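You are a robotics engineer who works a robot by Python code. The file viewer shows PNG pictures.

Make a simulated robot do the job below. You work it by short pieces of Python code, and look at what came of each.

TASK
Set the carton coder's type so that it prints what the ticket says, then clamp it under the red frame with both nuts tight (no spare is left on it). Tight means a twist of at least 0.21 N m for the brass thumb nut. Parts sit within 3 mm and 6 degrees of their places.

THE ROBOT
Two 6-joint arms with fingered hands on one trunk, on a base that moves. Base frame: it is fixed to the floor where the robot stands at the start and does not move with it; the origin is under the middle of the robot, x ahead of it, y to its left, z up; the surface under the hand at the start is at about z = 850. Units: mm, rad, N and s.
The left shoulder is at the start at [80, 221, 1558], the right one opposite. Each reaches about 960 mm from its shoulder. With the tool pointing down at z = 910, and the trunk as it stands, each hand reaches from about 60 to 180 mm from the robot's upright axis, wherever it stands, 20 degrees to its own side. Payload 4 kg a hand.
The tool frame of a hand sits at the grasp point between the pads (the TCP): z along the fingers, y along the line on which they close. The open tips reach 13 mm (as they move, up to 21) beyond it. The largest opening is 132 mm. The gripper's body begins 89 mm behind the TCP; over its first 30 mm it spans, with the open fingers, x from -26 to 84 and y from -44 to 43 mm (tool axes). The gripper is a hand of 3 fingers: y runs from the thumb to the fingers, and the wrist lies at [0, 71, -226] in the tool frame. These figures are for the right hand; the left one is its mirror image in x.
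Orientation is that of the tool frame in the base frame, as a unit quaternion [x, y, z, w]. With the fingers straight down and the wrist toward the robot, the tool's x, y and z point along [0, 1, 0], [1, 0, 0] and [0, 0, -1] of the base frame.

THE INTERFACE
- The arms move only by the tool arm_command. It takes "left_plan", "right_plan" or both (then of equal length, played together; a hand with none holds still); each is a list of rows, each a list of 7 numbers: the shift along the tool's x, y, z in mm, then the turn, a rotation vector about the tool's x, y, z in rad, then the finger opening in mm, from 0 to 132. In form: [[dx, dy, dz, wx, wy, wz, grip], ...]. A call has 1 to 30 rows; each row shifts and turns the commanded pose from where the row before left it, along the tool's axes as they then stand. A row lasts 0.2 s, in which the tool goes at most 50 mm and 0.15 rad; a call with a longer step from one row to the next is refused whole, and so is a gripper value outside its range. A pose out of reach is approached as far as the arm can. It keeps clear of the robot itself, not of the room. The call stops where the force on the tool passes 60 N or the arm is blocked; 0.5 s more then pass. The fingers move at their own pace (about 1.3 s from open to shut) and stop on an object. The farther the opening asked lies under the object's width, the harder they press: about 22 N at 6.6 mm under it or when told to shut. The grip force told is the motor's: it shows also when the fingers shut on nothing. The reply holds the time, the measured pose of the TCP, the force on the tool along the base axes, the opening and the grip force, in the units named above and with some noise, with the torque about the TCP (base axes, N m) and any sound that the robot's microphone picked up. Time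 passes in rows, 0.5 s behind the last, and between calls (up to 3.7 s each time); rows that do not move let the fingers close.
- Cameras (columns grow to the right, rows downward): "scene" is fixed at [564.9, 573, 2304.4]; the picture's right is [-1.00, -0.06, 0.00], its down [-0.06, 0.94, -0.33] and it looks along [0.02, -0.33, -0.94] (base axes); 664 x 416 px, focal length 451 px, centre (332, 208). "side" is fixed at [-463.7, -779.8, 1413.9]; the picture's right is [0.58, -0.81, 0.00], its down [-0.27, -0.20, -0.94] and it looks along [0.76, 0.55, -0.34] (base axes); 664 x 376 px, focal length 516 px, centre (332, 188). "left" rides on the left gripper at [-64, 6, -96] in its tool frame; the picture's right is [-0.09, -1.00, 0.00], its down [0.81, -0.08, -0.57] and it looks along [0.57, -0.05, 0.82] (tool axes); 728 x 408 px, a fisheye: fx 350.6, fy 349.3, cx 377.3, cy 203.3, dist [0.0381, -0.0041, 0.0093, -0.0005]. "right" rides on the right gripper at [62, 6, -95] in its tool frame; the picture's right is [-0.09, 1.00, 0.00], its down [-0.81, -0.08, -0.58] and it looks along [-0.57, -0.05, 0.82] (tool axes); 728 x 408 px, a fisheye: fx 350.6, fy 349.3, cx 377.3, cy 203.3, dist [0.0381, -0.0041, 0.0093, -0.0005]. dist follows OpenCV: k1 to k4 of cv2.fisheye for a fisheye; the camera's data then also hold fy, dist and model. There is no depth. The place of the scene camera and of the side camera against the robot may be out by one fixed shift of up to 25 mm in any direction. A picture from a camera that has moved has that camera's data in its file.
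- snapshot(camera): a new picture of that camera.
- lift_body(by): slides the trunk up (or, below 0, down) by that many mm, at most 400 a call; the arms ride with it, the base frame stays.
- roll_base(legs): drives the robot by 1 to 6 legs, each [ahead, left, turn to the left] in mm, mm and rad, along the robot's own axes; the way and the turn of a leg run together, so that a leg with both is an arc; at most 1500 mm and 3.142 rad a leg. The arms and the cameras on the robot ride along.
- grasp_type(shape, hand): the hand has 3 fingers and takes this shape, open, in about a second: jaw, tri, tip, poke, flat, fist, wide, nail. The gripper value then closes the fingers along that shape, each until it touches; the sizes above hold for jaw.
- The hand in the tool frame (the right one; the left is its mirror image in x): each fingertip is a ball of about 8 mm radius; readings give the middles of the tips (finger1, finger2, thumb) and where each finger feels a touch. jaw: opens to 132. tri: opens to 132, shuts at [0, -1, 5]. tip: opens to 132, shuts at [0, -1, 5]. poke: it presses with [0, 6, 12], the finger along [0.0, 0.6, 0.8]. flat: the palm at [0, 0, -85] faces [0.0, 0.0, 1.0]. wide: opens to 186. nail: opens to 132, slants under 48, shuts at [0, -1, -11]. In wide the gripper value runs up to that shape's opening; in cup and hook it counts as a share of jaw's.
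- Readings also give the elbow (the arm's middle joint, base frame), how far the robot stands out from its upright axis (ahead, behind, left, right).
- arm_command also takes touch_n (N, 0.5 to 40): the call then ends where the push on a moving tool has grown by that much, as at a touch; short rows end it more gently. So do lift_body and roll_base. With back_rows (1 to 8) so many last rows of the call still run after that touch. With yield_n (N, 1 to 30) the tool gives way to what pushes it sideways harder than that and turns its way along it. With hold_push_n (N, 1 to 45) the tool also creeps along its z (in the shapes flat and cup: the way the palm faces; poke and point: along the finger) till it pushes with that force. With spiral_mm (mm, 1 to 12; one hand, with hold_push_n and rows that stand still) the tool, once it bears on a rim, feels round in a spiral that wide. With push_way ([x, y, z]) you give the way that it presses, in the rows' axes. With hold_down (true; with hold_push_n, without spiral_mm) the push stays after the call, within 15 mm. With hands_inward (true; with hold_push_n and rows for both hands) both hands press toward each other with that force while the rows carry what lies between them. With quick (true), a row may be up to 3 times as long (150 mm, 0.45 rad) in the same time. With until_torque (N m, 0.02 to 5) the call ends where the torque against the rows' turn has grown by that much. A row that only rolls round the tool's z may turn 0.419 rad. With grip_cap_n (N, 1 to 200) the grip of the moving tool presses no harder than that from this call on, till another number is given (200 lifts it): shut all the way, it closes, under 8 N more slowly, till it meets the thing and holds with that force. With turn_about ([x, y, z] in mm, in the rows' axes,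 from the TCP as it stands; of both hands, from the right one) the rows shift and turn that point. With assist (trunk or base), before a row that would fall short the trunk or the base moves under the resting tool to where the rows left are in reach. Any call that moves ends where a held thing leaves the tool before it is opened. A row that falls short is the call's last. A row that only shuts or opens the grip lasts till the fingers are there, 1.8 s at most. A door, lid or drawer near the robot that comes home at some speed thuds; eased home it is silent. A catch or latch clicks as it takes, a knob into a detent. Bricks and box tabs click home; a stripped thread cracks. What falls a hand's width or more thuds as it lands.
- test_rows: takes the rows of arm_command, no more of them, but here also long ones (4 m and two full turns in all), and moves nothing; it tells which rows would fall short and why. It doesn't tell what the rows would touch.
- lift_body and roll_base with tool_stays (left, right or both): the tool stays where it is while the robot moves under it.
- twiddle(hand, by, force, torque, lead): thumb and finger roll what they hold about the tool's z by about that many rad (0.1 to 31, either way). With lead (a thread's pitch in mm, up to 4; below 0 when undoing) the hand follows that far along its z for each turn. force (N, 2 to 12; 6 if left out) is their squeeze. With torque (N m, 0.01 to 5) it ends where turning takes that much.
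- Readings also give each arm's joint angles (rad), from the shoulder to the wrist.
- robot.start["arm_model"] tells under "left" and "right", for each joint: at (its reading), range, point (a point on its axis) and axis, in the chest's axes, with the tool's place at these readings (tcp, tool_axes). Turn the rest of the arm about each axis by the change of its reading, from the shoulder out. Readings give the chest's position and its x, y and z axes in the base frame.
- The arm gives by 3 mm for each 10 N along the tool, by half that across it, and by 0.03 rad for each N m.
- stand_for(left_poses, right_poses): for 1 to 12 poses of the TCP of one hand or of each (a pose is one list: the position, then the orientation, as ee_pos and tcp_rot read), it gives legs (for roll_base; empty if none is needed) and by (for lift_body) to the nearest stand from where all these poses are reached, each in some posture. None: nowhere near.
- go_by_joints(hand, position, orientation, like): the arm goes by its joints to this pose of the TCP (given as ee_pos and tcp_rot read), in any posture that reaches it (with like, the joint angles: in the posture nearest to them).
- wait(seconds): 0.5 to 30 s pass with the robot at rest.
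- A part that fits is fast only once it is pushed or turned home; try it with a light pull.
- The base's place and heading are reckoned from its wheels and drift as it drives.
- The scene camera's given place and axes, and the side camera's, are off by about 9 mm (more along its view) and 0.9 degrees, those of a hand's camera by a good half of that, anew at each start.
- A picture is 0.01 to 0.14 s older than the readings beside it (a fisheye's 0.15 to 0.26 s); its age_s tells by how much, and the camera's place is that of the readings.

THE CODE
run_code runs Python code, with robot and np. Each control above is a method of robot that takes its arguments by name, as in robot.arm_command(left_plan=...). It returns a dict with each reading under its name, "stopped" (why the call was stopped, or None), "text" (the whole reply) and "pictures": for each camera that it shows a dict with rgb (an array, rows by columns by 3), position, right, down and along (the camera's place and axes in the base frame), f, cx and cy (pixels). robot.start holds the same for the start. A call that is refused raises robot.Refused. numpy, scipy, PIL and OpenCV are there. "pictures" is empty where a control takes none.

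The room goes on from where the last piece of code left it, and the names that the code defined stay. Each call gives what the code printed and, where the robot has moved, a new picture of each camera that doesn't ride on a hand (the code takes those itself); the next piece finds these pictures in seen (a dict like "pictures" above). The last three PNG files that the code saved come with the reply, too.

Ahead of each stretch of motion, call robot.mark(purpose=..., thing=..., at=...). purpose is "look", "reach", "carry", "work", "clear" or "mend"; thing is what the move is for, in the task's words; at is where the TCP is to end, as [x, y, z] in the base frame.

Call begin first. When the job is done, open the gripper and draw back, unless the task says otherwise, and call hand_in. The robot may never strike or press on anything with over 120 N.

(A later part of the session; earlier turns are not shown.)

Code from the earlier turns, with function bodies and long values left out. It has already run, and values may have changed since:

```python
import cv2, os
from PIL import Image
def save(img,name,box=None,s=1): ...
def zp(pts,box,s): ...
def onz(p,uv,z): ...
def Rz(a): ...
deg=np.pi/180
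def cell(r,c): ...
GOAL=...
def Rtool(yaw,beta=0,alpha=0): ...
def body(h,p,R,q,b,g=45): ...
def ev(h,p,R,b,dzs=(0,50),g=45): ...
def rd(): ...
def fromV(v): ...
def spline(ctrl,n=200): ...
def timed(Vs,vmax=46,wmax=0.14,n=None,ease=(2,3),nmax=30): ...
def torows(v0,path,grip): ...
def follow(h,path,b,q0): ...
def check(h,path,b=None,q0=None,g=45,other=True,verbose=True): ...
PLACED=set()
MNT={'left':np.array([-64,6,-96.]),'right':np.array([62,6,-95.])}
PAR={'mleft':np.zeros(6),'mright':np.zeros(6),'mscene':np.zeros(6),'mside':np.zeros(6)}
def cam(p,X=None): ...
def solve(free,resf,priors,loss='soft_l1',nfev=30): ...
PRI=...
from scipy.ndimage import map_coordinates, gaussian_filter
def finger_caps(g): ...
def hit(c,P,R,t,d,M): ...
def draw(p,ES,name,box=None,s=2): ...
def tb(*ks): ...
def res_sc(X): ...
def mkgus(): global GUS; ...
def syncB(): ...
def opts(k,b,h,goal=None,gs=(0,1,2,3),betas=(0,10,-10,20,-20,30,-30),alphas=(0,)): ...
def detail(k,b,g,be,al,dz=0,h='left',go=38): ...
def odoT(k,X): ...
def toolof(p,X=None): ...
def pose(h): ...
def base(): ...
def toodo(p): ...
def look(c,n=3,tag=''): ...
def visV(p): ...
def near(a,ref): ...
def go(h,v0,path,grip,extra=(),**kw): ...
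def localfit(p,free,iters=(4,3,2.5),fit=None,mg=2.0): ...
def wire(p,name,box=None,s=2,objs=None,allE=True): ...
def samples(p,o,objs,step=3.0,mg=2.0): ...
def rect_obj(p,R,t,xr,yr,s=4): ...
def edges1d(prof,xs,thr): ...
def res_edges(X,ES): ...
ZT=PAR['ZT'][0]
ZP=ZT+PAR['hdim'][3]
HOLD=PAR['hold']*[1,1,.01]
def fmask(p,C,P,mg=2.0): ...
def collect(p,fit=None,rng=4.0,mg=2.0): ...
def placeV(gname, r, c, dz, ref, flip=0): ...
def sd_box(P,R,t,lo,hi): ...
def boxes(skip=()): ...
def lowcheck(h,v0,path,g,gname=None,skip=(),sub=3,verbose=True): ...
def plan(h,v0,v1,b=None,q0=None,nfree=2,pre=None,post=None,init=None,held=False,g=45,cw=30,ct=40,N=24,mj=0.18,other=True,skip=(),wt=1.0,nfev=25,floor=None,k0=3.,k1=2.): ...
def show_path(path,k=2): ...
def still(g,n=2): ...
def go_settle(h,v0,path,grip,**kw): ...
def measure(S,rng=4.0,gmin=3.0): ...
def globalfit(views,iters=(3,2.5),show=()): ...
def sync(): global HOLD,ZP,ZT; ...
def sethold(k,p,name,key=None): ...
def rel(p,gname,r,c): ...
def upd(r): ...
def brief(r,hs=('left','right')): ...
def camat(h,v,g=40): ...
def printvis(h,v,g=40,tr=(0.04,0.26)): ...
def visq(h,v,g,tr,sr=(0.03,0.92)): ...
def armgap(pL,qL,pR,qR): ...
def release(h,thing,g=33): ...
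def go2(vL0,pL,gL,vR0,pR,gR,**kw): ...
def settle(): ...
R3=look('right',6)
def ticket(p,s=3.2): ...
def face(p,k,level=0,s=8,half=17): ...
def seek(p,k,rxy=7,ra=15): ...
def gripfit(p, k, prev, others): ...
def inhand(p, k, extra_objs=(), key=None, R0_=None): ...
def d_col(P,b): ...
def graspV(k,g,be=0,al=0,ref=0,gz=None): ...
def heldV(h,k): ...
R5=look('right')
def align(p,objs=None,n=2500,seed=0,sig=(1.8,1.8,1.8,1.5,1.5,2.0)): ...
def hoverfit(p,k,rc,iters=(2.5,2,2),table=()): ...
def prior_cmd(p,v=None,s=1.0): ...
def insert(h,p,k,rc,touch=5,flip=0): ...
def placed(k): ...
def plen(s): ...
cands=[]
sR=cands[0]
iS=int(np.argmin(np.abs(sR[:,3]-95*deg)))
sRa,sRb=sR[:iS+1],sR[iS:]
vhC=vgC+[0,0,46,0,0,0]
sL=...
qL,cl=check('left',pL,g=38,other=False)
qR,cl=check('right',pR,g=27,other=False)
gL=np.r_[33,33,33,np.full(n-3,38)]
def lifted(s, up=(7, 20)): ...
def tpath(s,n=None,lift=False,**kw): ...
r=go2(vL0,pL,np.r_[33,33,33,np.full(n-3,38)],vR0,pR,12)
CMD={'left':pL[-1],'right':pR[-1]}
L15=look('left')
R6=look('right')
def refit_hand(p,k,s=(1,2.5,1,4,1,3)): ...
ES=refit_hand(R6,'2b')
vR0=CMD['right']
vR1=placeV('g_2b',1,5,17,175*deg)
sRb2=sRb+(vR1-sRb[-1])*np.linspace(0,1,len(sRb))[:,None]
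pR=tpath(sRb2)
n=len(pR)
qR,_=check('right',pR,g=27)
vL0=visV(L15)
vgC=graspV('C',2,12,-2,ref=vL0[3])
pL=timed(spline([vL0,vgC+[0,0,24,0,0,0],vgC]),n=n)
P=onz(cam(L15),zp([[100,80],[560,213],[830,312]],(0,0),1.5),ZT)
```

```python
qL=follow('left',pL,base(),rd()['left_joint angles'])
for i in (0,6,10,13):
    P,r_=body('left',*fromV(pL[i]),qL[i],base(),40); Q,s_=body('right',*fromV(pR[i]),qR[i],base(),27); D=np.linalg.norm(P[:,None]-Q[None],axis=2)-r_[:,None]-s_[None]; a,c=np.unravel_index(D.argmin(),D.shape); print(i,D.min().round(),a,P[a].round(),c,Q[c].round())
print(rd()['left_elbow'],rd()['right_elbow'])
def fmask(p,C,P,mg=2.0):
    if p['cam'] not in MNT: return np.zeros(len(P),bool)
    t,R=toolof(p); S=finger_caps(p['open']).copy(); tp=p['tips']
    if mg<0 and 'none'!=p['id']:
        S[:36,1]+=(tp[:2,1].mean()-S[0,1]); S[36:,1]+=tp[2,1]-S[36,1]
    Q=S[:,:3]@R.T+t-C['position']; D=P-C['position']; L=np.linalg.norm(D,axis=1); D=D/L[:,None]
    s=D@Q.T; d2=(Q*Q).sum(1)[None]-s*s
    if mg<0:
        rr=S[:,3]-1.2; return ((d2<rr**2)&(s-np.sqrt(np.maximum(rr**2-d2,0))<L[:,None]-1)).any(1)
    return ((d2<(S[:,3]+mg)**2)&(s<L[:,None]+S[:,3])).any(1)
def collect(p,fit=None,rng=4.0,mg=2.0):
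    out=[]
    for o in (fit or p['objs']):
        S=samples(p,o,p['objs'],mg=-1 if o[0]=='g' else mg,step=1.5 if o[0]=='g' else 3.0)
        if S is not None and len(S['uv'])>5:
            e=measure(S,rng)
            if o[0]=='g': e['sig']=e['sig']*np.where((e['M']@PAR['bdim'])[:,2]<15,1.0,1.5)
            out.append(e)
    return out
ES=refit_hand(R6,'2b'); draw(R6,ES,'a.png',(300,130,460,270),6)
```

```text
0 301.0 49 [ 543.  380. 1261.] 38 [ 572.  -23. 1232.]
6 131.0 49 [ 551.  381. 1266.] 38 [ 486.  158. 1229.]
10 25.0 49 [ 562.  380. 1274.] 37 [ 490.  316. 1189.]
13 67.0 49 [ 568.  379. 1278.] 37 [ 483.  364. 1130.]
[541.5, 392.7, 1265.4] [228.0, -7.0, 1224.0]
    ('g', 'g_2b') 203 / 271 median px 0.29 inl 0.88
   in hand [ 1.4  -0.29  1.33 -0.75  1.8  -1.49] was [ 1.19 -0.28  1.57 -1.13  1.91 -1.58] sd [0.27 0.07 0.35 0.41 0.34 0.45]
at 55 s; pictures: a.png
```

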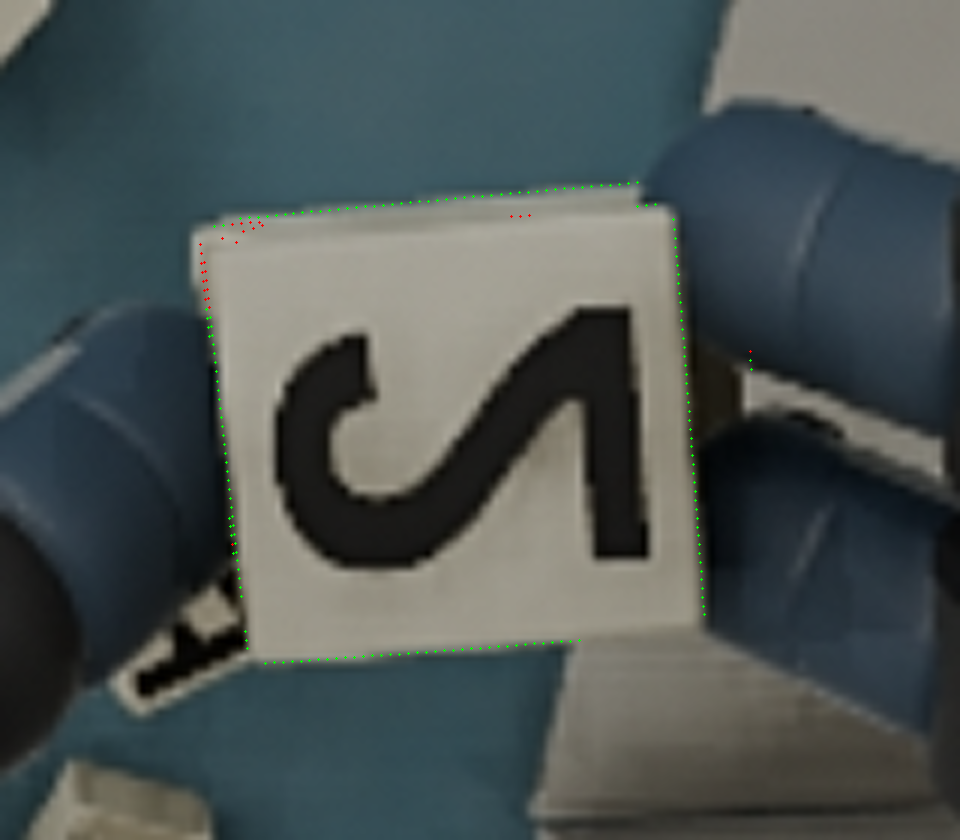

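```python
def handscore(p,name):
    o=('g',name); S=samples(p,o,p['objs'],mg=-1,step=1.5); k=S['pol']!=0
    if 'y2' not in p: p['y2']=gaussian_filter((p['f32'][...,0]+p['f32'][...,1])/2-p['f32'][...,2]+0.15*p['f32'][...,0],0.6)
    v=lambda u:map_coordinates(p['y2'],[u[...,1],u[...,0]],order=1,mode='nearest'); N=S['n'][k]*S['pol'][k][:,None]
    return np.clip(v(S['uv'][k]+0.8*N)-v(S['uv'][k]-0.8*N),-5,20).mean()
def refit_hand(p,k,s=(1,2.5,1,4,.6,3),starts=(0,3,-3),keep=False):
    name='g_'+k; o=('g',name); q=PAR[name].copy(); out=[]
    if not keep: p['objs']=[o]
    PRI[name]=(q,np.array(s,float)); qq=q
    for d in starts:
        PAR[name]=qq+[0,-d*0.09,0,d,0,0]
        for rng in ((8,4,2.5,2) if d==0 else (2.5,2,2)):
            ES=collect(p,fit=[o],rng=rng); solve([name],lambda X:res_edges(X,ES)*0.6,PRI,nfev=6)
        if d==0: qq=PAR[name].copy()
        out.append((handscore(p,name),PAR[name].copy(),ES))
    print('   starts',[(round(x[0],2),x[1].round(1).tolist()) for x in out]); sc,PAR[name],ES=max(out,key=lambda x:x[0])
    PRI[name]=(PAR[name].copy(),np.array([.5,.7,.3,1.5,.25,1.5])); return ES
ES=refit_hand(R6,'2b'); draw(R6,ES,'a.png',(300,130,460,270),5)
vR1=placeV('g_2b',1,5,17,175*deg)
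sRb2=plan('right',vR0,vR1,post=[0,0,30],held=True,g=27,init=[[530,20,985,120*deg,0,-.1],[520,160,960,160*deg,.25,0]],other=True,ct=38,floor=ZP+48)
pR=tpath(sRb2); n=len(pR); qR,_=check('right',pR,g=27); lowcheck('right',vR0,pR,27,'g_2b',skip=('2b',)); show_path(pR)
pL=timed(spline([vL0,vgC+[0,0,24,0,0,0],vgC]),n=n); qL=follow('left',pL,base(),rd()['left_joint angles']); print('gap',armgap(pL,qL,pR,qR))
print(robot.test_rows(left_plan=torows(vL0,pL,38),right_plan=torows(vR0,pR,12))['text'][:150])
```

```text
starts [(np.float32(16.1), [1.2, -0.3, 1.5, -0.9, 2.0, -1.3]), (np.float32(15.67), [1.2, -0.5, 1.5, 1.0, 1.9, 0.4]), (np.float32(16.31), [1.4, 0.1, 1.2, -4.6, 1.9, -2.8])]
right rows 14 joint margins [0.59 0.62 0.34 2.04 0.2  1.1 ] max dq [0.23 0.09 0.15 0.06 0.05 0.08] 
  clear wall/ticket/column/table/other [285.  40.  48.  46.  20.] at [ 0  2  0 13 10] q end [-1.28  0.08  0.    1.31 -0.82 -1.65 -1.88]
  near: {('load', 'walls'): (6.0, 14.0)}
[[573, -54, 1006, 98, -1, -12], [544, -2, 1013, 110, -1, -7], [528, 63, 1013, 125, 0, -3], [520, 127, 1006, 140, 3, 1], [519, 187, 990, 154, 9, 3], [526, 236, 961, 166, 18, 4], [532, 260, 927, 172, 25, 3], [533, 261, 916, 173, 26, 3]]
gap 39.0
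every row is in reach
left fingertips at the last pose, as now bent (base frame): [[897.0, 395.0, 882.0], [920.0, 399.0, 887.0], [898.0, 451.0, 883.0]
at 55 s; pictures: scene, side, a.png
```

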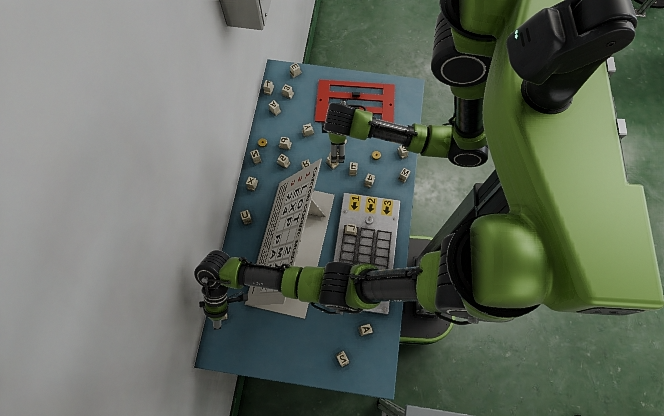

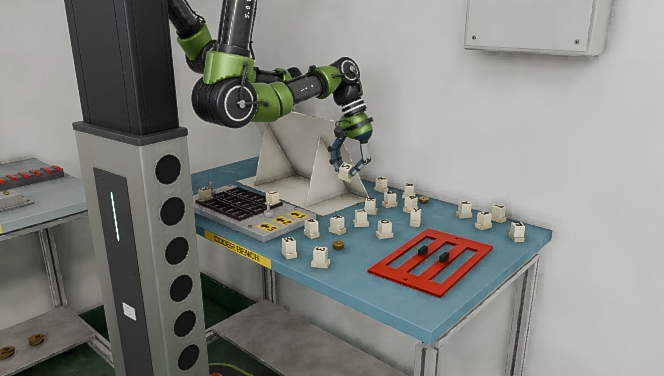

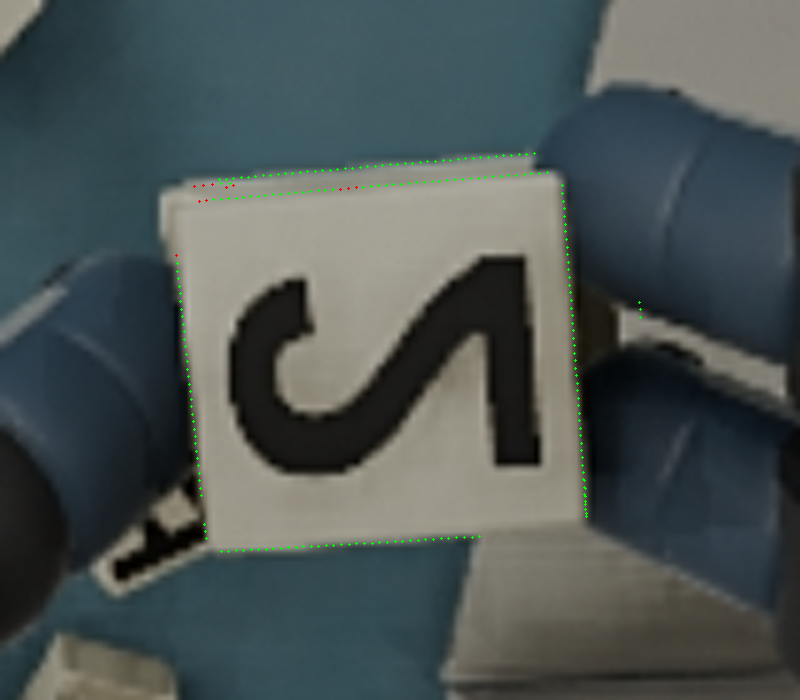

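```python
PAR['g_2b']=np.array([1.2,-0.45,1.5,1.5,1.9,-0.5]); PRI['g_2b']=(PAR['g_2b'].copy(),np.array([.5,.7,.3,1.5,.4,1.5]))
vR1=placeV('g_2b',1,5,17,175*deg); s2=sRb2+(vR1-sRb2[-1])*np.linspace(0,1,len(sRb2))[:,None]; pR=tpath(s2); n=len(pR)
def padded(path,n): return np.vstack([path,np.repeat(path[-1:],n-len(path),0)])
p7=timed(spline([vL0,vgC+[0,0,24,0,0,0],vgC]),n=6); pL=padded(p7,n); gL=np.r_[np.full(8,38),np.full(n-8,12)]
qL=follow('left',pL,base(),rd()['left_joint angles']); qR,_=check('right',pR,g=27,verbose=False); print('gap',armgap(pL,qL,pR,qR))
robot.mark(purpose='carry',thing='type block 2',at=toodo(vR1))
r=go2(vL0,pL,gL,vR0,pR,12,grip_cap_n=12); brief(r); settle(); CMD={'left':vgC,'right':vR1}
R7=look('right'); L16=look('left'); prior_cmd(R7,s=1.3)
ES=hoverfit(R7,'2b',(1,5)); print(visV(R7)-CMD['right']); wire(R7,'a.png'); wire(R7,'b.png',(300,130,460,270),6)
ES=inhand(L16,'C'); draw(L16,ES,'c.png',(280,60,460,240),4)
```

```text
gap 37.0
t 59.2 stopped None chest z 1584.0
  left [906.9 427.6 889.2] [-79.3  12.2  -2.3] F [0.9, 0.3, 0.7] M [-0.02, -0.01, -0.01] w 26.1 gf 11.9 q [-0.126, 0.553, 0.0, 0.606, -0.723, -1.283, -0.92] touch [[-12.1, 14.3, 4.5], [12.1, 13.9, 4.5], [-0.2, -12.7, 3.4]]
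  right [531.9 262.8 918.7] [174.3  26.1  -0.9] F [-0.4, -0.2, -0.6] M [0.01, 0.02, 0.0] w 24.0 gf 12.3 q [-1.253, 0.096, 0.0, 1.312, -0.77, -1.649, -1.923] touch [[12.1, 13.2, 4.6], [-10.4, 12.9, 4.8], [0.2, -14.7, 3.3]]
   align (array([-0.9, -0.7, -1.6, -0.9, -0.2, -0.2]), 16.0)
   ['hold 364/581 0.30', 'b_K 42/43 0.33', 'g_2b 251/269 0.42']
   view [-0.2 -0.9 -1.4  1.   1.2  0. ] hand [ 1.06 -0.55  1.65  0.25  0.31  1.09] block vs pocket (array([-1.97,  1.16, 16.26]), array([ 0.72,  0.46, -1.14]))
[-1.74589071  0.89624004 -0.5542208   0.00210269  0.00334924 -0.00450439]
    ('g', 'g_C') 334 / 352 median px 0.24 inl 0.96
   in hand C [-1.08  0.25  4.57  3.22 -0.32 -0.22] from [-0.25  0.26  5.68]
at 60 s; pictures: scene, side, a.png, b.png, c.png
```

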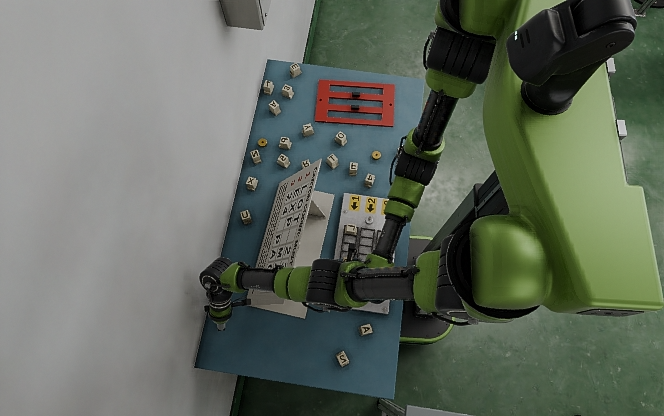

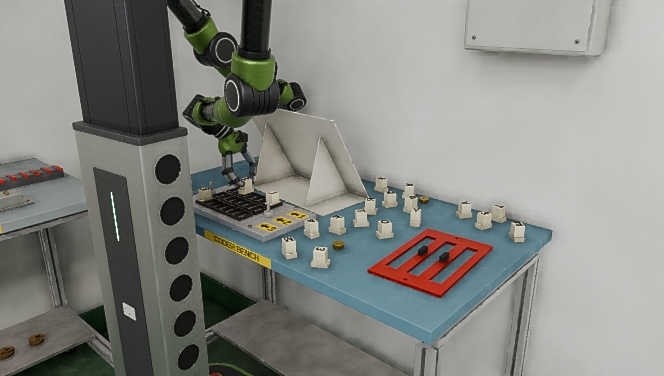

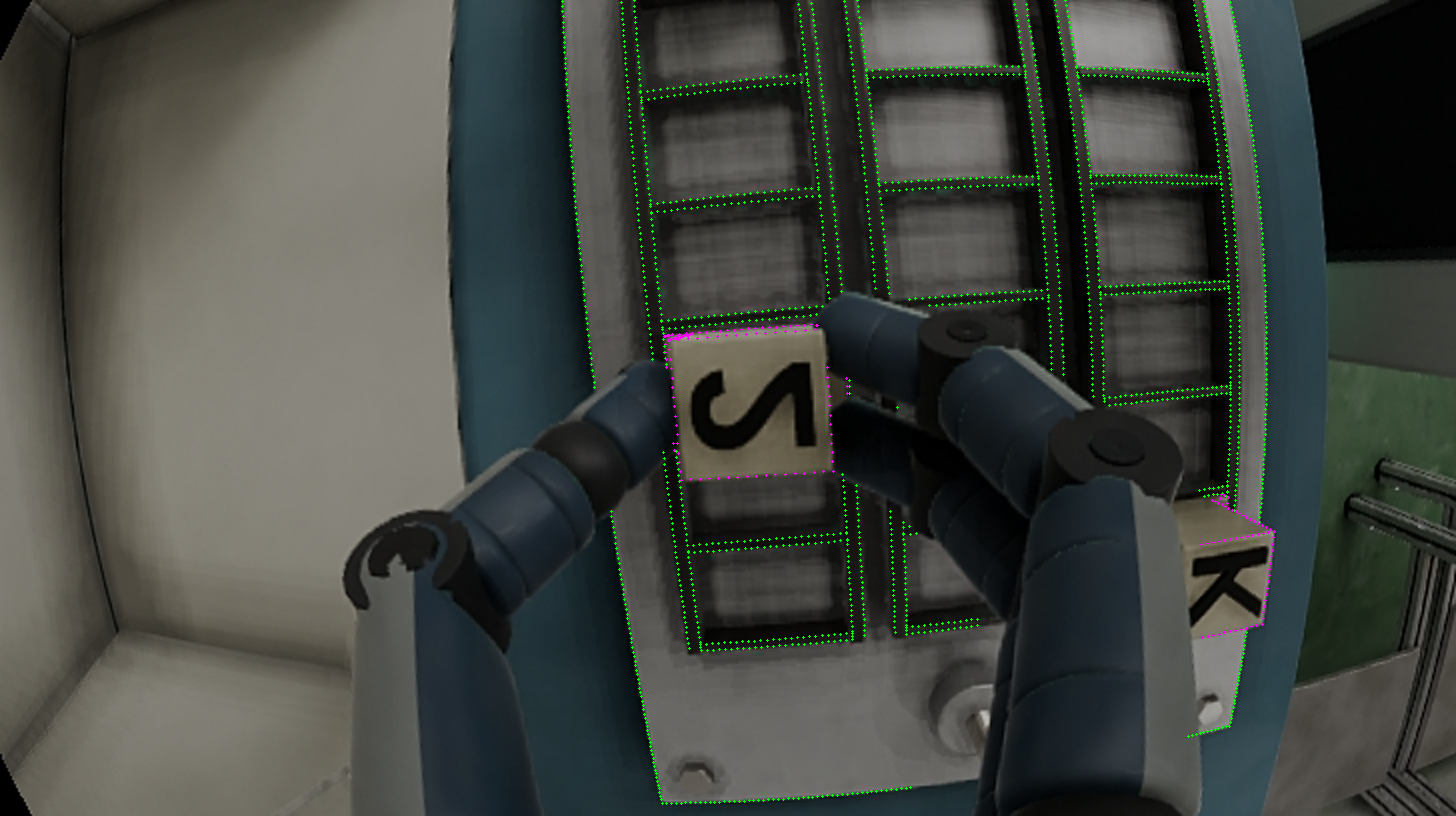

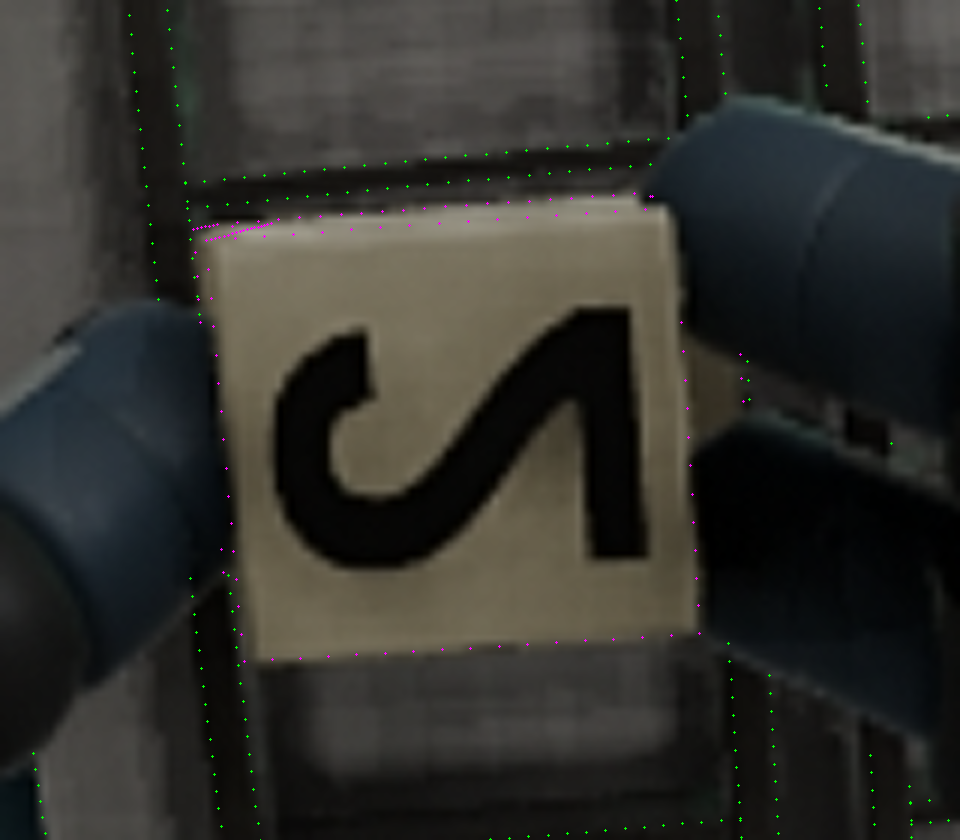

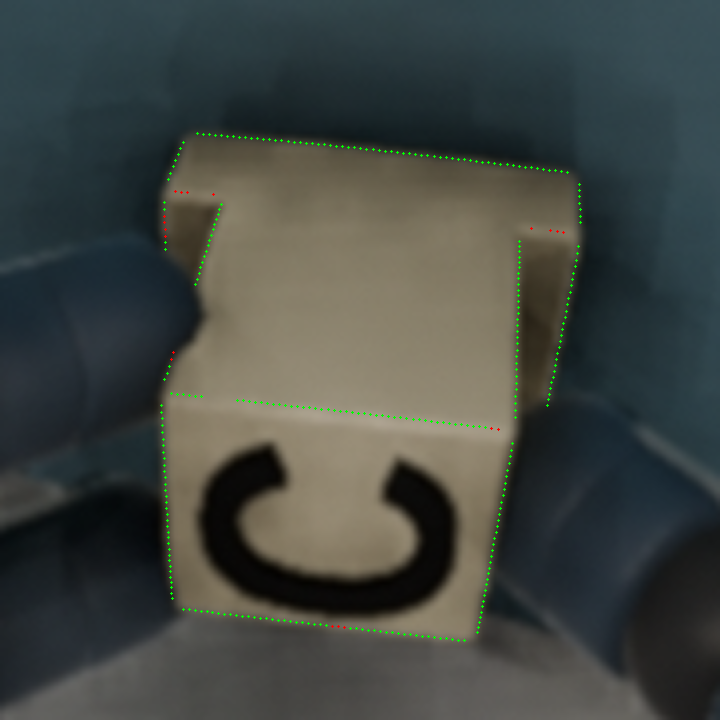

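```python
def crop(p,box,s,gain=None):
    a=p['f32'][box[1]:box[3],box[0]:box[2]]; a=cv2.resize(a,None,fx=s,fy=s,interpolation=cv2.INTER_CUBIC); a=np.clip(a,0,255); g=gain or 220/np.percentile(a,98); return np.clip(255*(a*g/255).clip(0,1)**0.7,0,255).astype(np.uint8)
Image.fromarray(np.vstack([crop(p,(320,150,440,185),11) for p in (R5,R6,R7)])).save('a.png')
for p in (R5,R6,R7): print(p['f32'][158:172,375:385].mean(1).round().astype(int).tolist())
```

```text
[[7, 13, 15], [7, 13, 15], [6, 12, 14], [6, 12, 14], [7, 13, 14], [13, 17, 15], [44, 45, 40], [59, 58, 50], [63, 61, 49], [76, 71, 56], [87, 82, 64], [99, 92, 73], [99, 92, 72], [98, 91, 72]]
[[62, 88, 97], [61, 87, 96], [59, 85, 94], [59, 82, 87], [93, 108, 108], [138, 144, 138], [143, 145, 135], [145, 145, 134], [145, 144, 132], [160, 158, 147], [168, 166, 154], [169, 167, 155], [167, 164, 153], [165, 162, 151]]
[[21, 19, 17], [31, 29, 27], [43, 41, 39], [52, 50, 48], [54, 51, 48], [59, 56, 50], [118, 115, 104], [142, 138, 125], [142, 138, 124], [147, 142, 127], [144, 139, 122], [133, 127, 110], [125, 119, 100], [121, 114, 95]]
at 60 s; pictures: a.png
```

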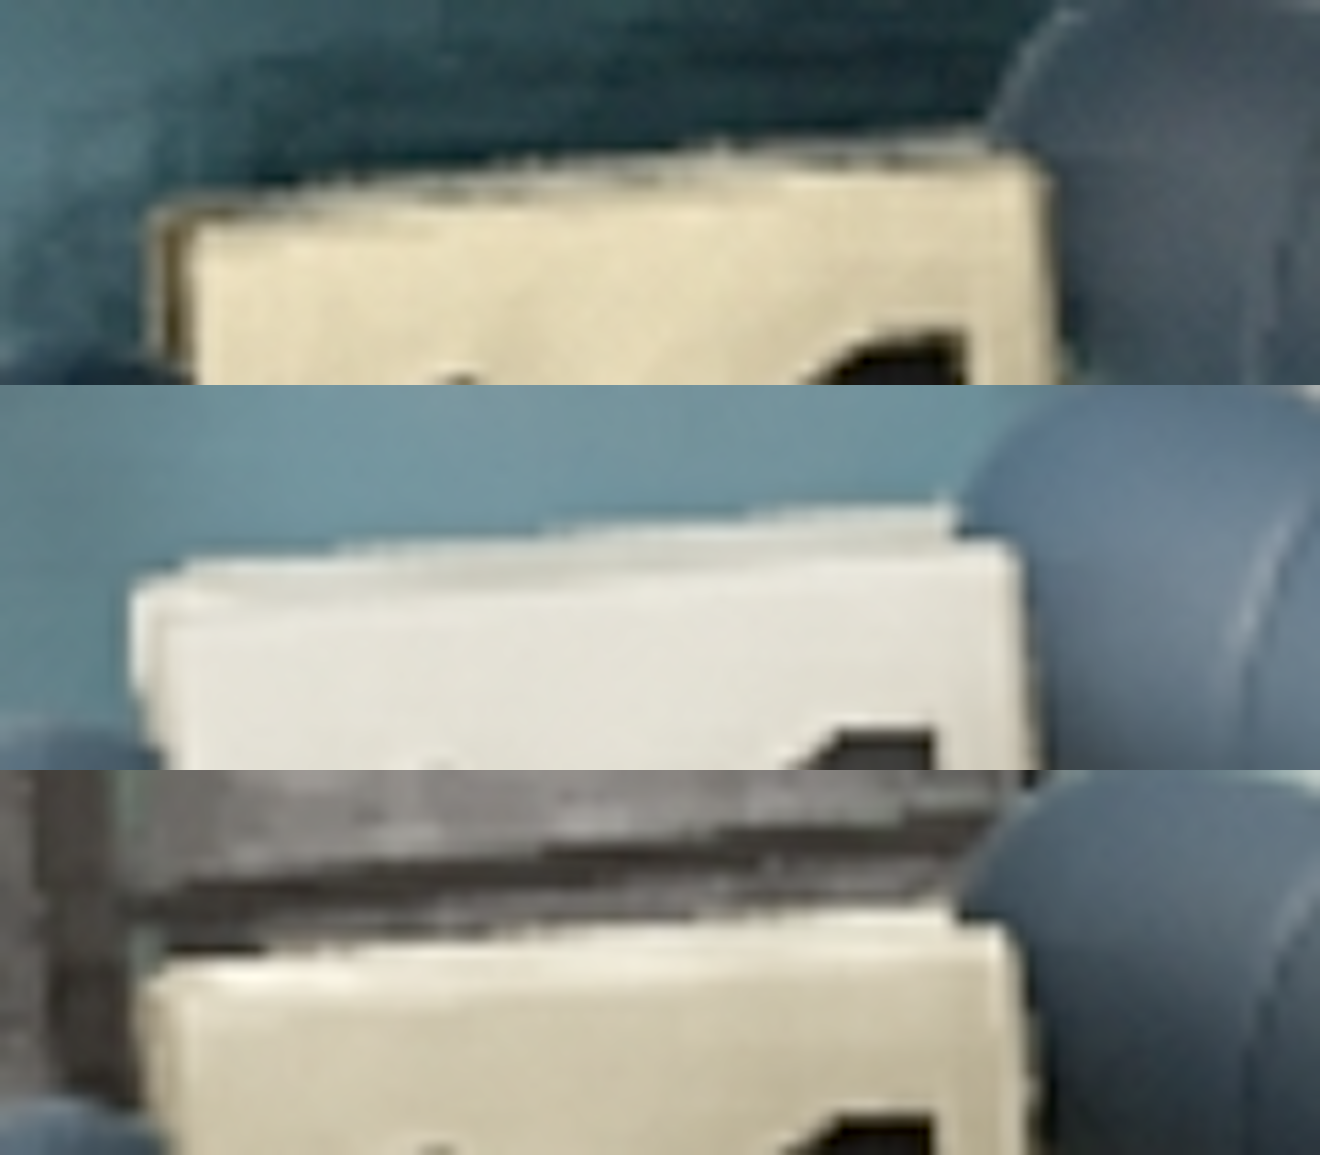

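```python
R8=insert('right',R7,'2b',(1,5)); wire(R8,'a.png',(260,90,500,310),4)
```

```text
correction [ 1.61 -0.94 -2.28] [0.91 0.72 0.51]
t 61.9 stopped stopped in row 8 (right hand): the force on the tool changed by as much as was asked; the commanded pose now lies on the row's line, as far along as the tool got chest z 1584.0
  right [533.8 260.9 902.1] [175.   26.8  -0.2] F [-0.2, -0.4, 1.9] M [0.0, -0.04, 0.01] w 24.1 gf 11.7 q [-1.257, 0.11, 0.0, 1.243, -0.782, -1.607, -1.897] touch [[12.4, 13.7, 5.8], [-11.6, 12.9, 3.5], [-0.2, -13.5, 4.0]]
   after: z reading over seat 2.6 block vs pocket (array([ 0.26, -0.27,  0.29]), array([ 0.14,  0.05, -0.16])) px 0.44
at 62 s; pictures: scene, side, a.png
```

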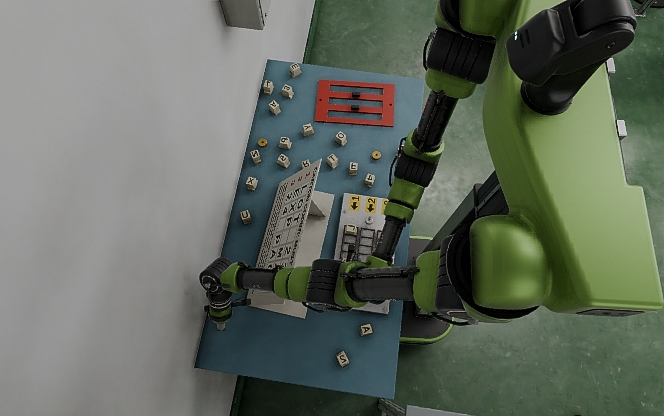

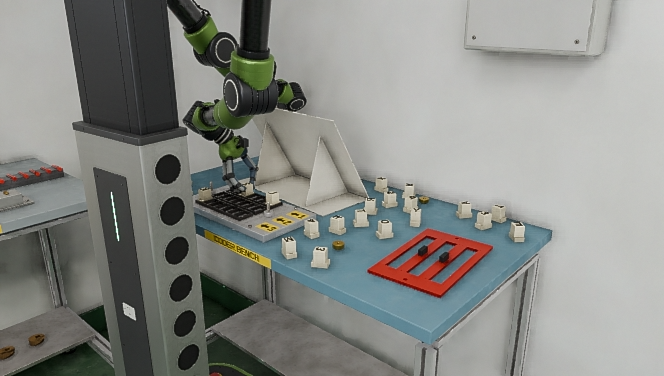

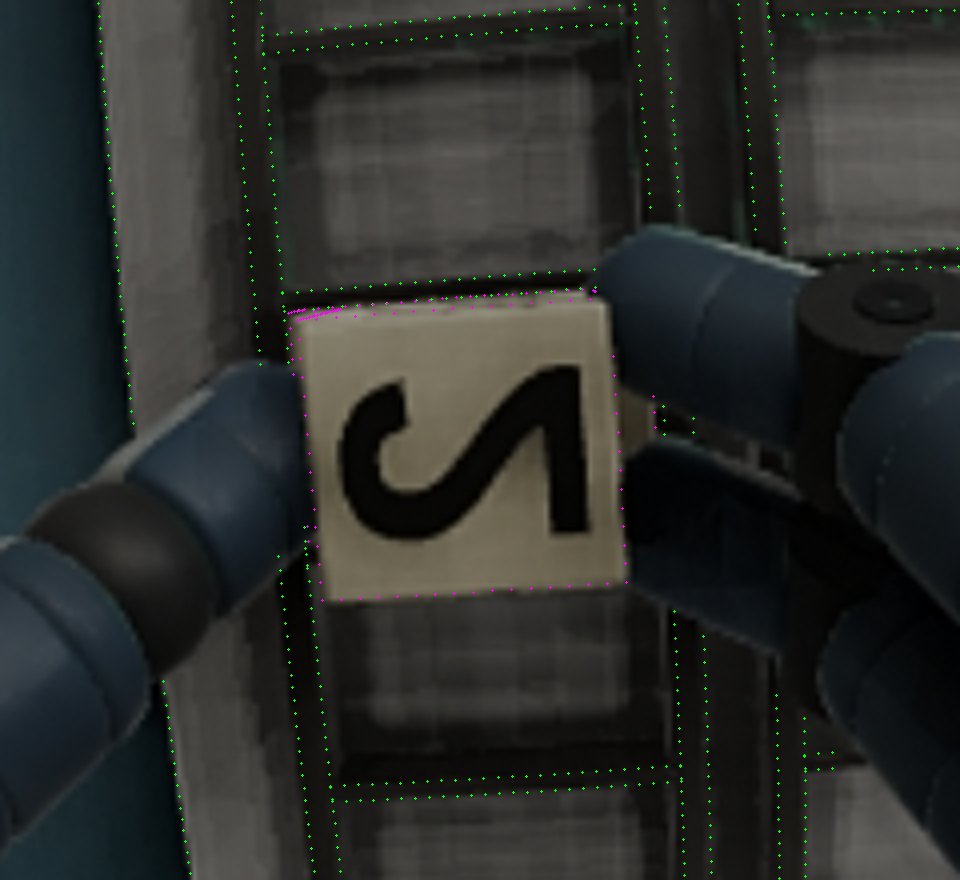

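```python
placed('2b'); b=base()
R6['objs']=tb('X','N','s5','O','T','Y','A1','7','s8','F')+[('g','g_2b')]
for k in ('s8','F','X'): seek(R6,k,5,15)
ES,sd=localfit(R6,[R6['id'],'b_s8','b_F','b_X'],fit=R6['objs'][:-1]); print(PAR['b_X'],PAR['b_s8'],PAR['b_F']); syncB()
for be in (-20,-15,-10,-5,0):
    print(be,detail('X',b,0,be,0,0,'right',38),[ev('right',cell(2,2)+[0,0,36],Rtool(HOLD[2]+g*np.pi,be*deg),b,g=32) for g in (0,1)])
Image.fromarray(np.hstack([face(R3,'X'),face(R6,'X'),face(R6,'s8'),face(R3,'s8'),face(R6,'F'),face(R6,'O')])).save('a.png')
```

```text
s8 score 0.66 shift [-2.5  2.5  0. ]
   F score 0.76 shift [ 0.   0.  -8.7]
   X score 0.53 shift [-1.2 -2.5 -8.7]
    ('b', 'b_X', 0) 42 / 49 median px 0.17 inl 0.93
    ('b', 'b_N', 0) 44 / 50 median px 0.2 inl 0.84
    ('b', 'b_s5', 0) 54 / 60 median px 0.34 inl 0.87
    ('b', 'b_O', 0) 87 / 88 median px 0.17 inl 0.99
    ('b', 'b_T', 0) 81 / 85 median px 0.12 inl 0.86
    ('b', 'b_Y', 0) 71 / 73 median px 0.14 inl 0.86
    ('b', 'b_A1', 0) 44 / 47 median px 0.17 inl 0.86
    ('b', 'b_7', 0) 40 / 43 median px 0.2 inl 0.95
    ('b', 'b_s8', 0) 46 / 49 median px 0.24 inl 0.91
    ('b', 'b_F', 0) 50 / 50 median px 0.16 inl 1.0
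[8.65409346e+02 2.80083008e-01 1.32460069e+02] [ 776.79523344 -369.6980896   -43.40437203] [523.16978853 -74.42807755 153.09797876]
-20 (np.float64(0.61), array([-0.22,  0.33,  0.  ,  0.93, -0.78, -1.4 , -0.79]), 24, 9, -3, 45, 54) [None, (np.float64(0.49394249456183914), np.float64(395.24036209405307), np.float64(106.60690915999075))]
-15 (np.float64(0.57), array([-0.2 ,  0.38,  0.  ,  0.87, -0.74, -1.43, -0.86]), 25, 9, 6, 46, 54) [None, (np.float64(0.5062856681059653), np.float64(395.23258581198485), np.float64(107.12287863032228))]
-10 (np.float64(0.55), array([-0.19,  0.44,  0.  ,  0.78, -0.7 , -1.46, -0.91]), 25, 9, 19, 46, 54) [None, (np.float64(0.5165591353584285), np.float64(395.22462542800776), np.float64(107.33133243777125))]
-5 (np.float64(0.54), array([-0.17,  0.52,  0.  ,  0.66, -0.67, -1.47, -0.96]), 6, 37, 37, 47, 54) [None, (np.float64(0.5357206800268854), np.float64(395.21654152545057), np.float64(107.48490628699038))]
0 (np.float64(0.43), array([-0.16,  0.63,  0.  ,  0.47, -0.64, -1.45, -0.98]), -14, 37, 65, 47, 54) [None, (np.float64(0.552817738940873), np.float64(395.2083956276927), np.float64(107.58223257148191))]
at 62 s; pictures: a.png
```

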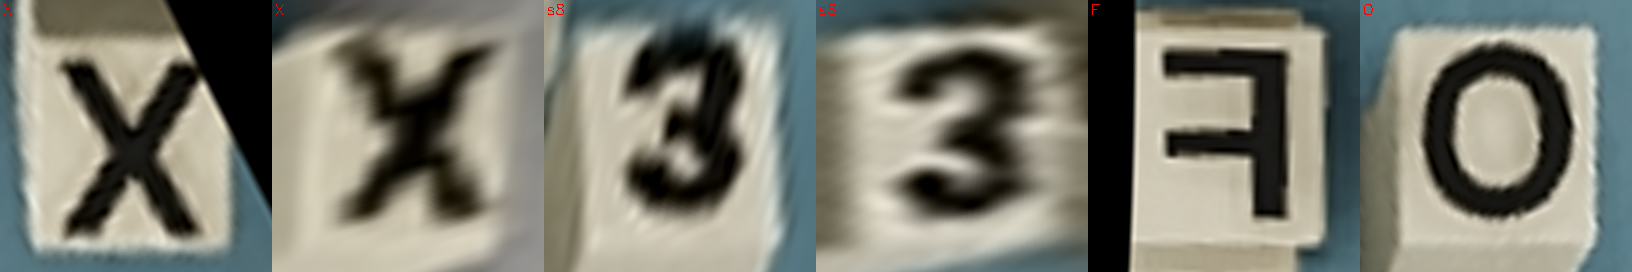

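```python
def sync2(vL0,sL,vR0,sR,liftL=False,liftR=False,dL=0,dR=0,gl=34,gr=34,nmax=30):
    n=max(len(tpath(sL,lift=liftL))+dL,len(tpath(sR,lift=liftR))+dR)
    pL=np.vstack([np.repeat(vL0[None],dL,0),tpath(sL,n-dL,liftL)]); pR=np.vstack([np.repeat(vR0[None],dR,0),tpath(sR,n-dR,liftR)])
    qL,_=check('left',pL,g=gl,other=False); qR,_=check('right',pR,g=gr,other=False); print('n',n,'gap',armgap(pL,qL,pR,qR))
    if n<=30: print(robot.test_rows(left_plan=torows(vL0,pL,30),right_plan=torows(vR0,pR,30))['text'].split('fingertips')[0][:400])
    return pL,pR
vR0=visV(R8); vR0[3:]=CMD['right'][3:]; vgX=graspV('X',0,-10,ref=76*deg); vhX=vgX+[0,0,46,0,0,0]
sR=plan('right',vR0,vhX,pre=[0,0,55],post=[-5,-10,45],g=38,init=[[520,100,965,150*deg,.15,0],[570,-90,975,110*deg,0,0],[780,-150,985,85*deg,-.1,0]],other=False,ct=42,cw=30,N=28,floor=ZP+50)
vL0=heldV('left','C'); vL1=placeV('g_C',3,6,17,-185*deg)
sL=plan('left',vL0,vL1,pre=[0,5,65],post=[0,0,45],held=True,g=27,init=[[860,530,975,-90*deg,.2,0],[680,560,975,-115*deg,.1,0],[480,430,975,-160*deg,.1,0]],other=False,ct=42,cw=30,N=28)
pL,pR=sync2(vL0,sL,vR0,sR,liftR=True,dL=2,gl=27,gr=38); show_path(pL); show_path(pR); lowcheck('left',vL0,pL,27,'g_C',skip=('C',)); lowcheck('right',vR0,pR,33)
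```

```text
left rows 21 joint margins [0.66 0.34 0.34 2.14 0.48 0.5 ] max dq [0.31 0.11 0.25 0.1  0.09 0.24] 
  clear wall/ticket/column/table/other [ 25.  16.  45.  20. 999.] at [ 0  0 12  0  0] q end [-1.21 -0.77  0.    2.03 -0.62 -0.89 -1.65]
right rows 21 joint margins [0.61 0.59 0.52 2.09 0.25 1.01] max dq [0.27 0.13 0.18 0.04 0.13 0.19] 
  clear wall/ticket/column/table/other [ 26.  25.  52.  39. 999.] at [20 20 10  0  0] q end [-0.19  0.37  0.    1.04 -0.69 -1.6  -1.03]
n 21 gap 30.0
every row is in reach
left 
[[903, 434, 885, -79, 12, -2], [902, 436, 899, -79, 12, -2], [880, 457, 963, -85, 11, -2], [824, 494, 1013, -98, 8, -3], [759, 514, 1019, -113, 7, -3], [690, 503, 1001, -129, 7, -3], [619, 460, 990, -144, 7, -3], [554, 404, 986, -157, 7, -3], [490, 348, 978, -171, 9, -3], [437, 304, 950, -183, 12, -4], [428, 298, 920, -186, 12, -4]]
[[533, 261, 907, 175, 27, 0], [530, 247, 935, 173, 25, 0], [519, 166, 942, 159, 17, -1], [517, 79, 938, 145, 10, -1], [535, -7, 943, 131, 4, -2], [584, -75, 967, 116, 0, -3], [660, -96, 1005, 104, -1, -4], [743, -85, 1034, 93, -2, -3], [819, -48, 1018, 82, -5, -2], [857, -11, 963, 77, -9, 0], [865, 0, 933, 76, -10, 0]]
  near: {('load', 'K'): (0.3, 19.7), ('hand', 'K'): (2.8, 21.0), ('load', 'walls'): (6.0, 21.0)}
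  near: {('hand', '2b'): (3.2, 0.7), ('hand', 'plate'): (9.6, 0.0), ('hand', 'walls'): (2.6, 0.0)}
at 62 s; pictures: scene, side
```

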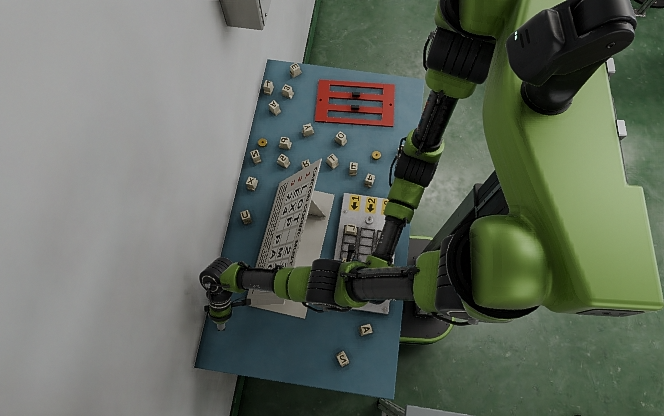

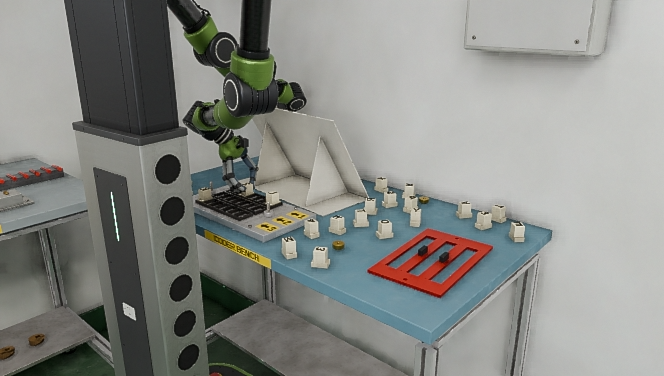

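```python
def lagged(v0,path,tau=1.0,sub=4):
    V=np.vstack([v0,path,np.repeat(path[-1:],4,0)]); T=np.arange(0,len(V)-1+1e-6,1/sub); U=np.array([np.interp(T,np.arange(len(V)),V[:,i]) for i in range(6)]).T
    out=[U[0]]; a=1-np.exp(-1/sub/tau)
    for u in U[1:]: out.append(out[-1]+(u-out[-1])*a)
    return np.array(out)[sub::sub]
def tpath(s,n=None,lift=False,drop=0,**kw):
    kw.setdefault('wmax',.145); hd=np.zeros((0,6)); tl=np.zeros((0,6)); rest=s; ease=[2,3]
    if lift: hd,rest=lifted(s); ease[0]=1
    if drop: tl=np.array([s[-1]-[0,0,drop*f,0,0,0] for f in (.25,.6,.88,1)]); ease[1]=2
    return np.vstack([hd,timed(rest,n=None if n is None else n-len(hd)-len(tl),ease=tuple(ease),**kw),tl])
def sync2(vL0,sL,vR0,sR,kL={},kR={},dL=0,dR=0,gl=34,gr=34):
    n=max(len(tpath(sL,**kL))+dL,len(tpath(sR,**kR))+dR)
    pL=np.vstack([np.repeat(vL0[None],dL,0),tpath(sL,n-dL,**kL)]); pR=np.vstack([np.repeat(vR0[None],dR,0),tpath(sR,n-dR,**kR)])
    qL,_=check('left',pL,g=gl,other=False); qR,_=check('right',pR,g=gr,other=False); print('n',n,'gap',armgap(pL,qL,pR,qR))
    if n<=30: print(robot.test_rows(left_plan=torows(vL0,pL,30),right_plan=torows(vR0,pR,30))['text'].split('fingertips')[0][:400])
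    return pL,pR
def hoverV(k,ref,flip=0):
    r_,c=GOAL[k]; occ={GOAL[j] for j in PLACED}; off=(-2.5 if (r_,c+1) in occ else 0)+(2.5 if (r_,c-1) in occ else 0)
    v=placeV('g_'+k,r_,c,17,ref,flip); v[:3]+=Rz(HOLD[2])@[0,off,0]; return v
UP=np.array([0,0,1.,0,0,0])
vL1=hoverV('C',-185*deg)
sL=plan('left',vL0,vL1+36*UP,pre=[0,5,65],post=[0,0,18],held=True,g=27,init=[[860,530,975,-90*deg,.2,0],[680,560,975,-115*deg,.1,0],[480,430,975,-160*deg,.1,0]],other=False,ct=42,cw=30,N=28)
pL,pR=sync2(vL0,sL,vR0,sR,kR=dict(lift=True),kL=dict(drop=36),dL=2,gl=27,gr=38); show_path(pL); lowcheck('left',vL0,lagged(vL0,pL),27,'g_C',skip=('C',)); lowcheck('right',vR0,lagged(vR0,pR),33)
```

```text
left rows 23 joint margins [0.65 0.34 0.36 2.14 0.51 0.43] max dq [0.34 0.12 0.27 0.1  0.11 0.26] 
  clear wall/ticket/column/table/other [ 25.  16.  37.  20. 999.] at [ 0  0 11  0  0] q end [-1.22 -0.76  0.    2.03 -0.63 -0.9  -1.64]
right rows 23 joint margins [0.61 0.59 0.52 2.09 0.24 1.01] max dq [0.25 0.11 0.17 0.04 0.11 0.17] 
  clear wall/ticket/column/table/other [ 26.  25.  51.  39. 999.] at [22 22 12  0  0] q end [-0.19  0.37  0.    1.04 -0.69 -1.6  -1.03]
n 23 gap 24.0
every row is in reach
left 
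[[903, 434, 885, -79, 12, -2], [902, 436, 900, -79, 12, -2], [877, 459, 968, -86, 11, -2], [815, 495, 1013, -102, 9, -3], [743, 513, 1009, -118, 7, -3], [666, 499, 983, -135, 7, -3], [593, 445, 973, -151, 7, -3], [528, 381, 974, -164, 8, -3], [459, 320, 973, -179, 10, -3], [428, 295, 956, -186, 12, -4], [428, 295, 935, -186, 12, -4], [428, 295, 920, -186, 12, -4]]
  near: {('load', 'K'): (4.8, 21.3), ('hand', 'K'): (4.3, 27.0), ('load', 'walls'): (6.1, 27.0)}
  near: {('hand', '2b'): (3.2, 1.3), ('hand', 'plate'): (9.6, 0.0), ('hand', 'walls'): (2.6, 0.0)}
at 62 s; pictures: scene, side
```

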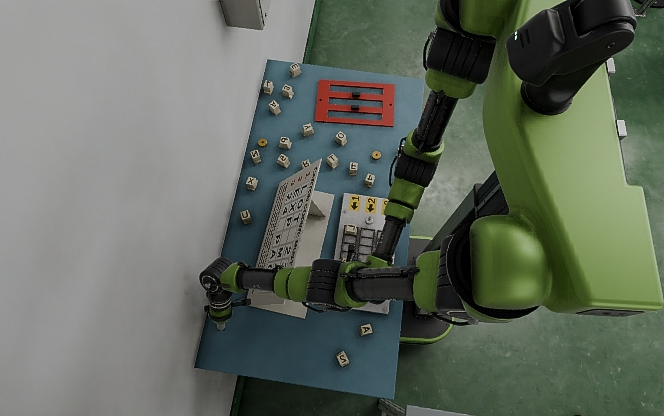

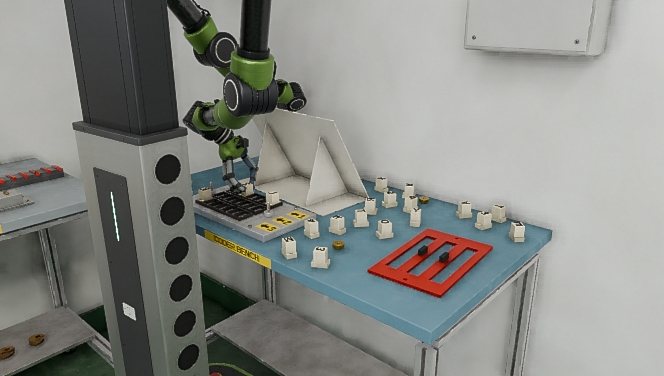

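```python
import inspect
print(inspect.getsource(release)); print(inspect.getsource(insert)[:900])
r=release('right','type block 2')
robot.mark(purpose='carry',thing='type block C',at=toodo(vL1))
gR=np.r_[33,33,33,np.full(len(pR)-3,38)]
r=go2(vL0,pL,12,vR0,pR,gR); brief(r,['left','right']); settle()
CMD={'left':vL1.copy(),'right':vhX.copy()}
pC=look('left'); prior_cmd(pC,s=1.3); ES=hoverfit(pC,'C',(3,6))
pX=look('right'); prior_cmd(pX,s=1.3)
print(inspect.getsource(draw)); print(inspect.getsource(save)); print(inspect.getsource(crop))
```

```text
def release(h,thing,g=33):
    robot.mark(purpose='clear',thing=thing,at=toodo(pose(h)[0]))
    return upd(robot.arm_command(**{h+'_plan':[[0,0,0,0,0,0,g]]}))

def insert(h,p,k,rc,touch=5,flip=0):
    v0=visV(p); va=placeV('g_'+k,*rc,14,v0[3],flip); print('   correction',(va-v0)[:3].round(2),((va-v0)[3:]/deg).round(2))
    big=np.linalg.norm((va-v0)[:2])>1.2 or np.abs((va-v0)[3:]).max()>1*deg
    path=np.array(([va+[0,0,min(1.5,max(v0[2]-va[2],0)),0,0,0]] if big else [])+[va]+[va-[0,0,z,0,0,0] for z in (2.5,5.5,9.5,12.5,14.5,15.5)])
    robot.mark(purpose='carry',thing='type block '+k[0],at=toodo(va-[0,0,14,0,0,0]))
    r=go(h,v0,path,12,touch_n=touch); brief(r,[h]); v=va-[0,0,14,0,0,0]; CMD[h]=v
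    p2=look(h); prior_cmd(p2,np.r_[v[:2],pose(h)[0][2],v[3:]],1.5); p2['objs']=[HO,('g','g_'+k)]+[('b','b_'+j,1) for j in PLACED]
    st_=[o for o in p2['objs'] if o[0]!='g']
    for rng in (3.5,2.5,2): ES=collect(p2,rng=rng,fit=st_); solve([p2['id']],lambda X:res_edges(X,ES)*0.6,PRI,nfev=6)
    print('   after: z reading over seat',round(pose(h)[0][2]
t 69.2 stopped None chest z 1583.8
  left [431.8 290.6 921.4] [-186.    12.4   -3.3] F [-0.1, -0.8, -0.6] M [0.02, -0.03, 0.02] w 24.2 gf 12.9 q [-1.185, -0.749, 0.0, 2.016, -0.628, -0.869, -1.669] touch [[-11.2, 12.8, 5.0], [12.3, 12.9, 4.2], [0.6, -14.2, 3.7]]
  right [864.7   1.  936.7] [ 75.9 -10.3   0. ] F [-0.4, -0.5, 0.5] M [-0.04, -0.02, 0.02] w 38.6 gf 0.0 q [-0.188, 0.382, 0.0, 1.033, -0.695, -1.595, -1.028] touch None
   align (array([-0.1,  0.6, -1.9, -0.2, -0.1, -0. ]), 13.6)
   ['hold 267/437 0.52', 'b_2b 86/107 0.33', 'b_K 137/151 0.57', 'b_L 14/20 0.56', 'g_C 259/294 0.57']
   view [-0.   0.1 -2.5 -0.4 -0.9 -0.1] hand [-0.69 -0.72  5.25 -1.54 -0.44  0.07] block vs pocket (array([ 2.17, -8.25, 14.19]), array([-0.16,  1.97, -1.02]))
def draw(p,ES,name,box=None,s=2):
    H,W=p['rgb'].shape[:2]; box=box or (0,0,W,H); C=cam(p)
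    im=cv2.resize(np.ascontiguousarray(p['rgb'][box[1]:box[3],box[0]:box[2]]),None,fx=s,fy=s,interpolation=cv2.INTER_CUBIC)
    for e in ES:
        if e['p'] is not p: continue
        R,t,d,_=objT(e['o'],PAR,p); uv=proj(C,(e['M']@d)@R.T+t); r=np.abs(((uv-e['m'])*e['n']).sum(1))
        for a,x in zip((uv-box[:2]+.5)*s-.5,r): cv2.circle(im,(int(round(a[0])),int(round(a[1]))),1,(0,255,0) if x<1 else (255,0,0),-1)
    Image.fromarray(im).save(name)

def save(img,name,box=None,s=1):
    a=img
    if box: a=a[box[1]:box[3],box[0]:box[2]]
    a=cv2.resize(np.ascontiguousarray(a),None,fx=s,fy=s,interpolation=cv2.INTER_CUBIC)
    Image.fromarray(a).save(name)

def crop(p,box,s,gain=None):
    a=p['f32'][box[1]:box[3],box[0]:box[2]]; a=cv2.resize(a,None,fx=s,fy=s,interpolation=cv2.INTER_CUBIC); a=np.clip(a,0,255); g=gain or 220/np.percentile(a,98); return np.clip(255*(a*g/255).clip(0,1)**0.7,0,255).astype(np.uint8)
at 70 s; pictures: scene, side
```

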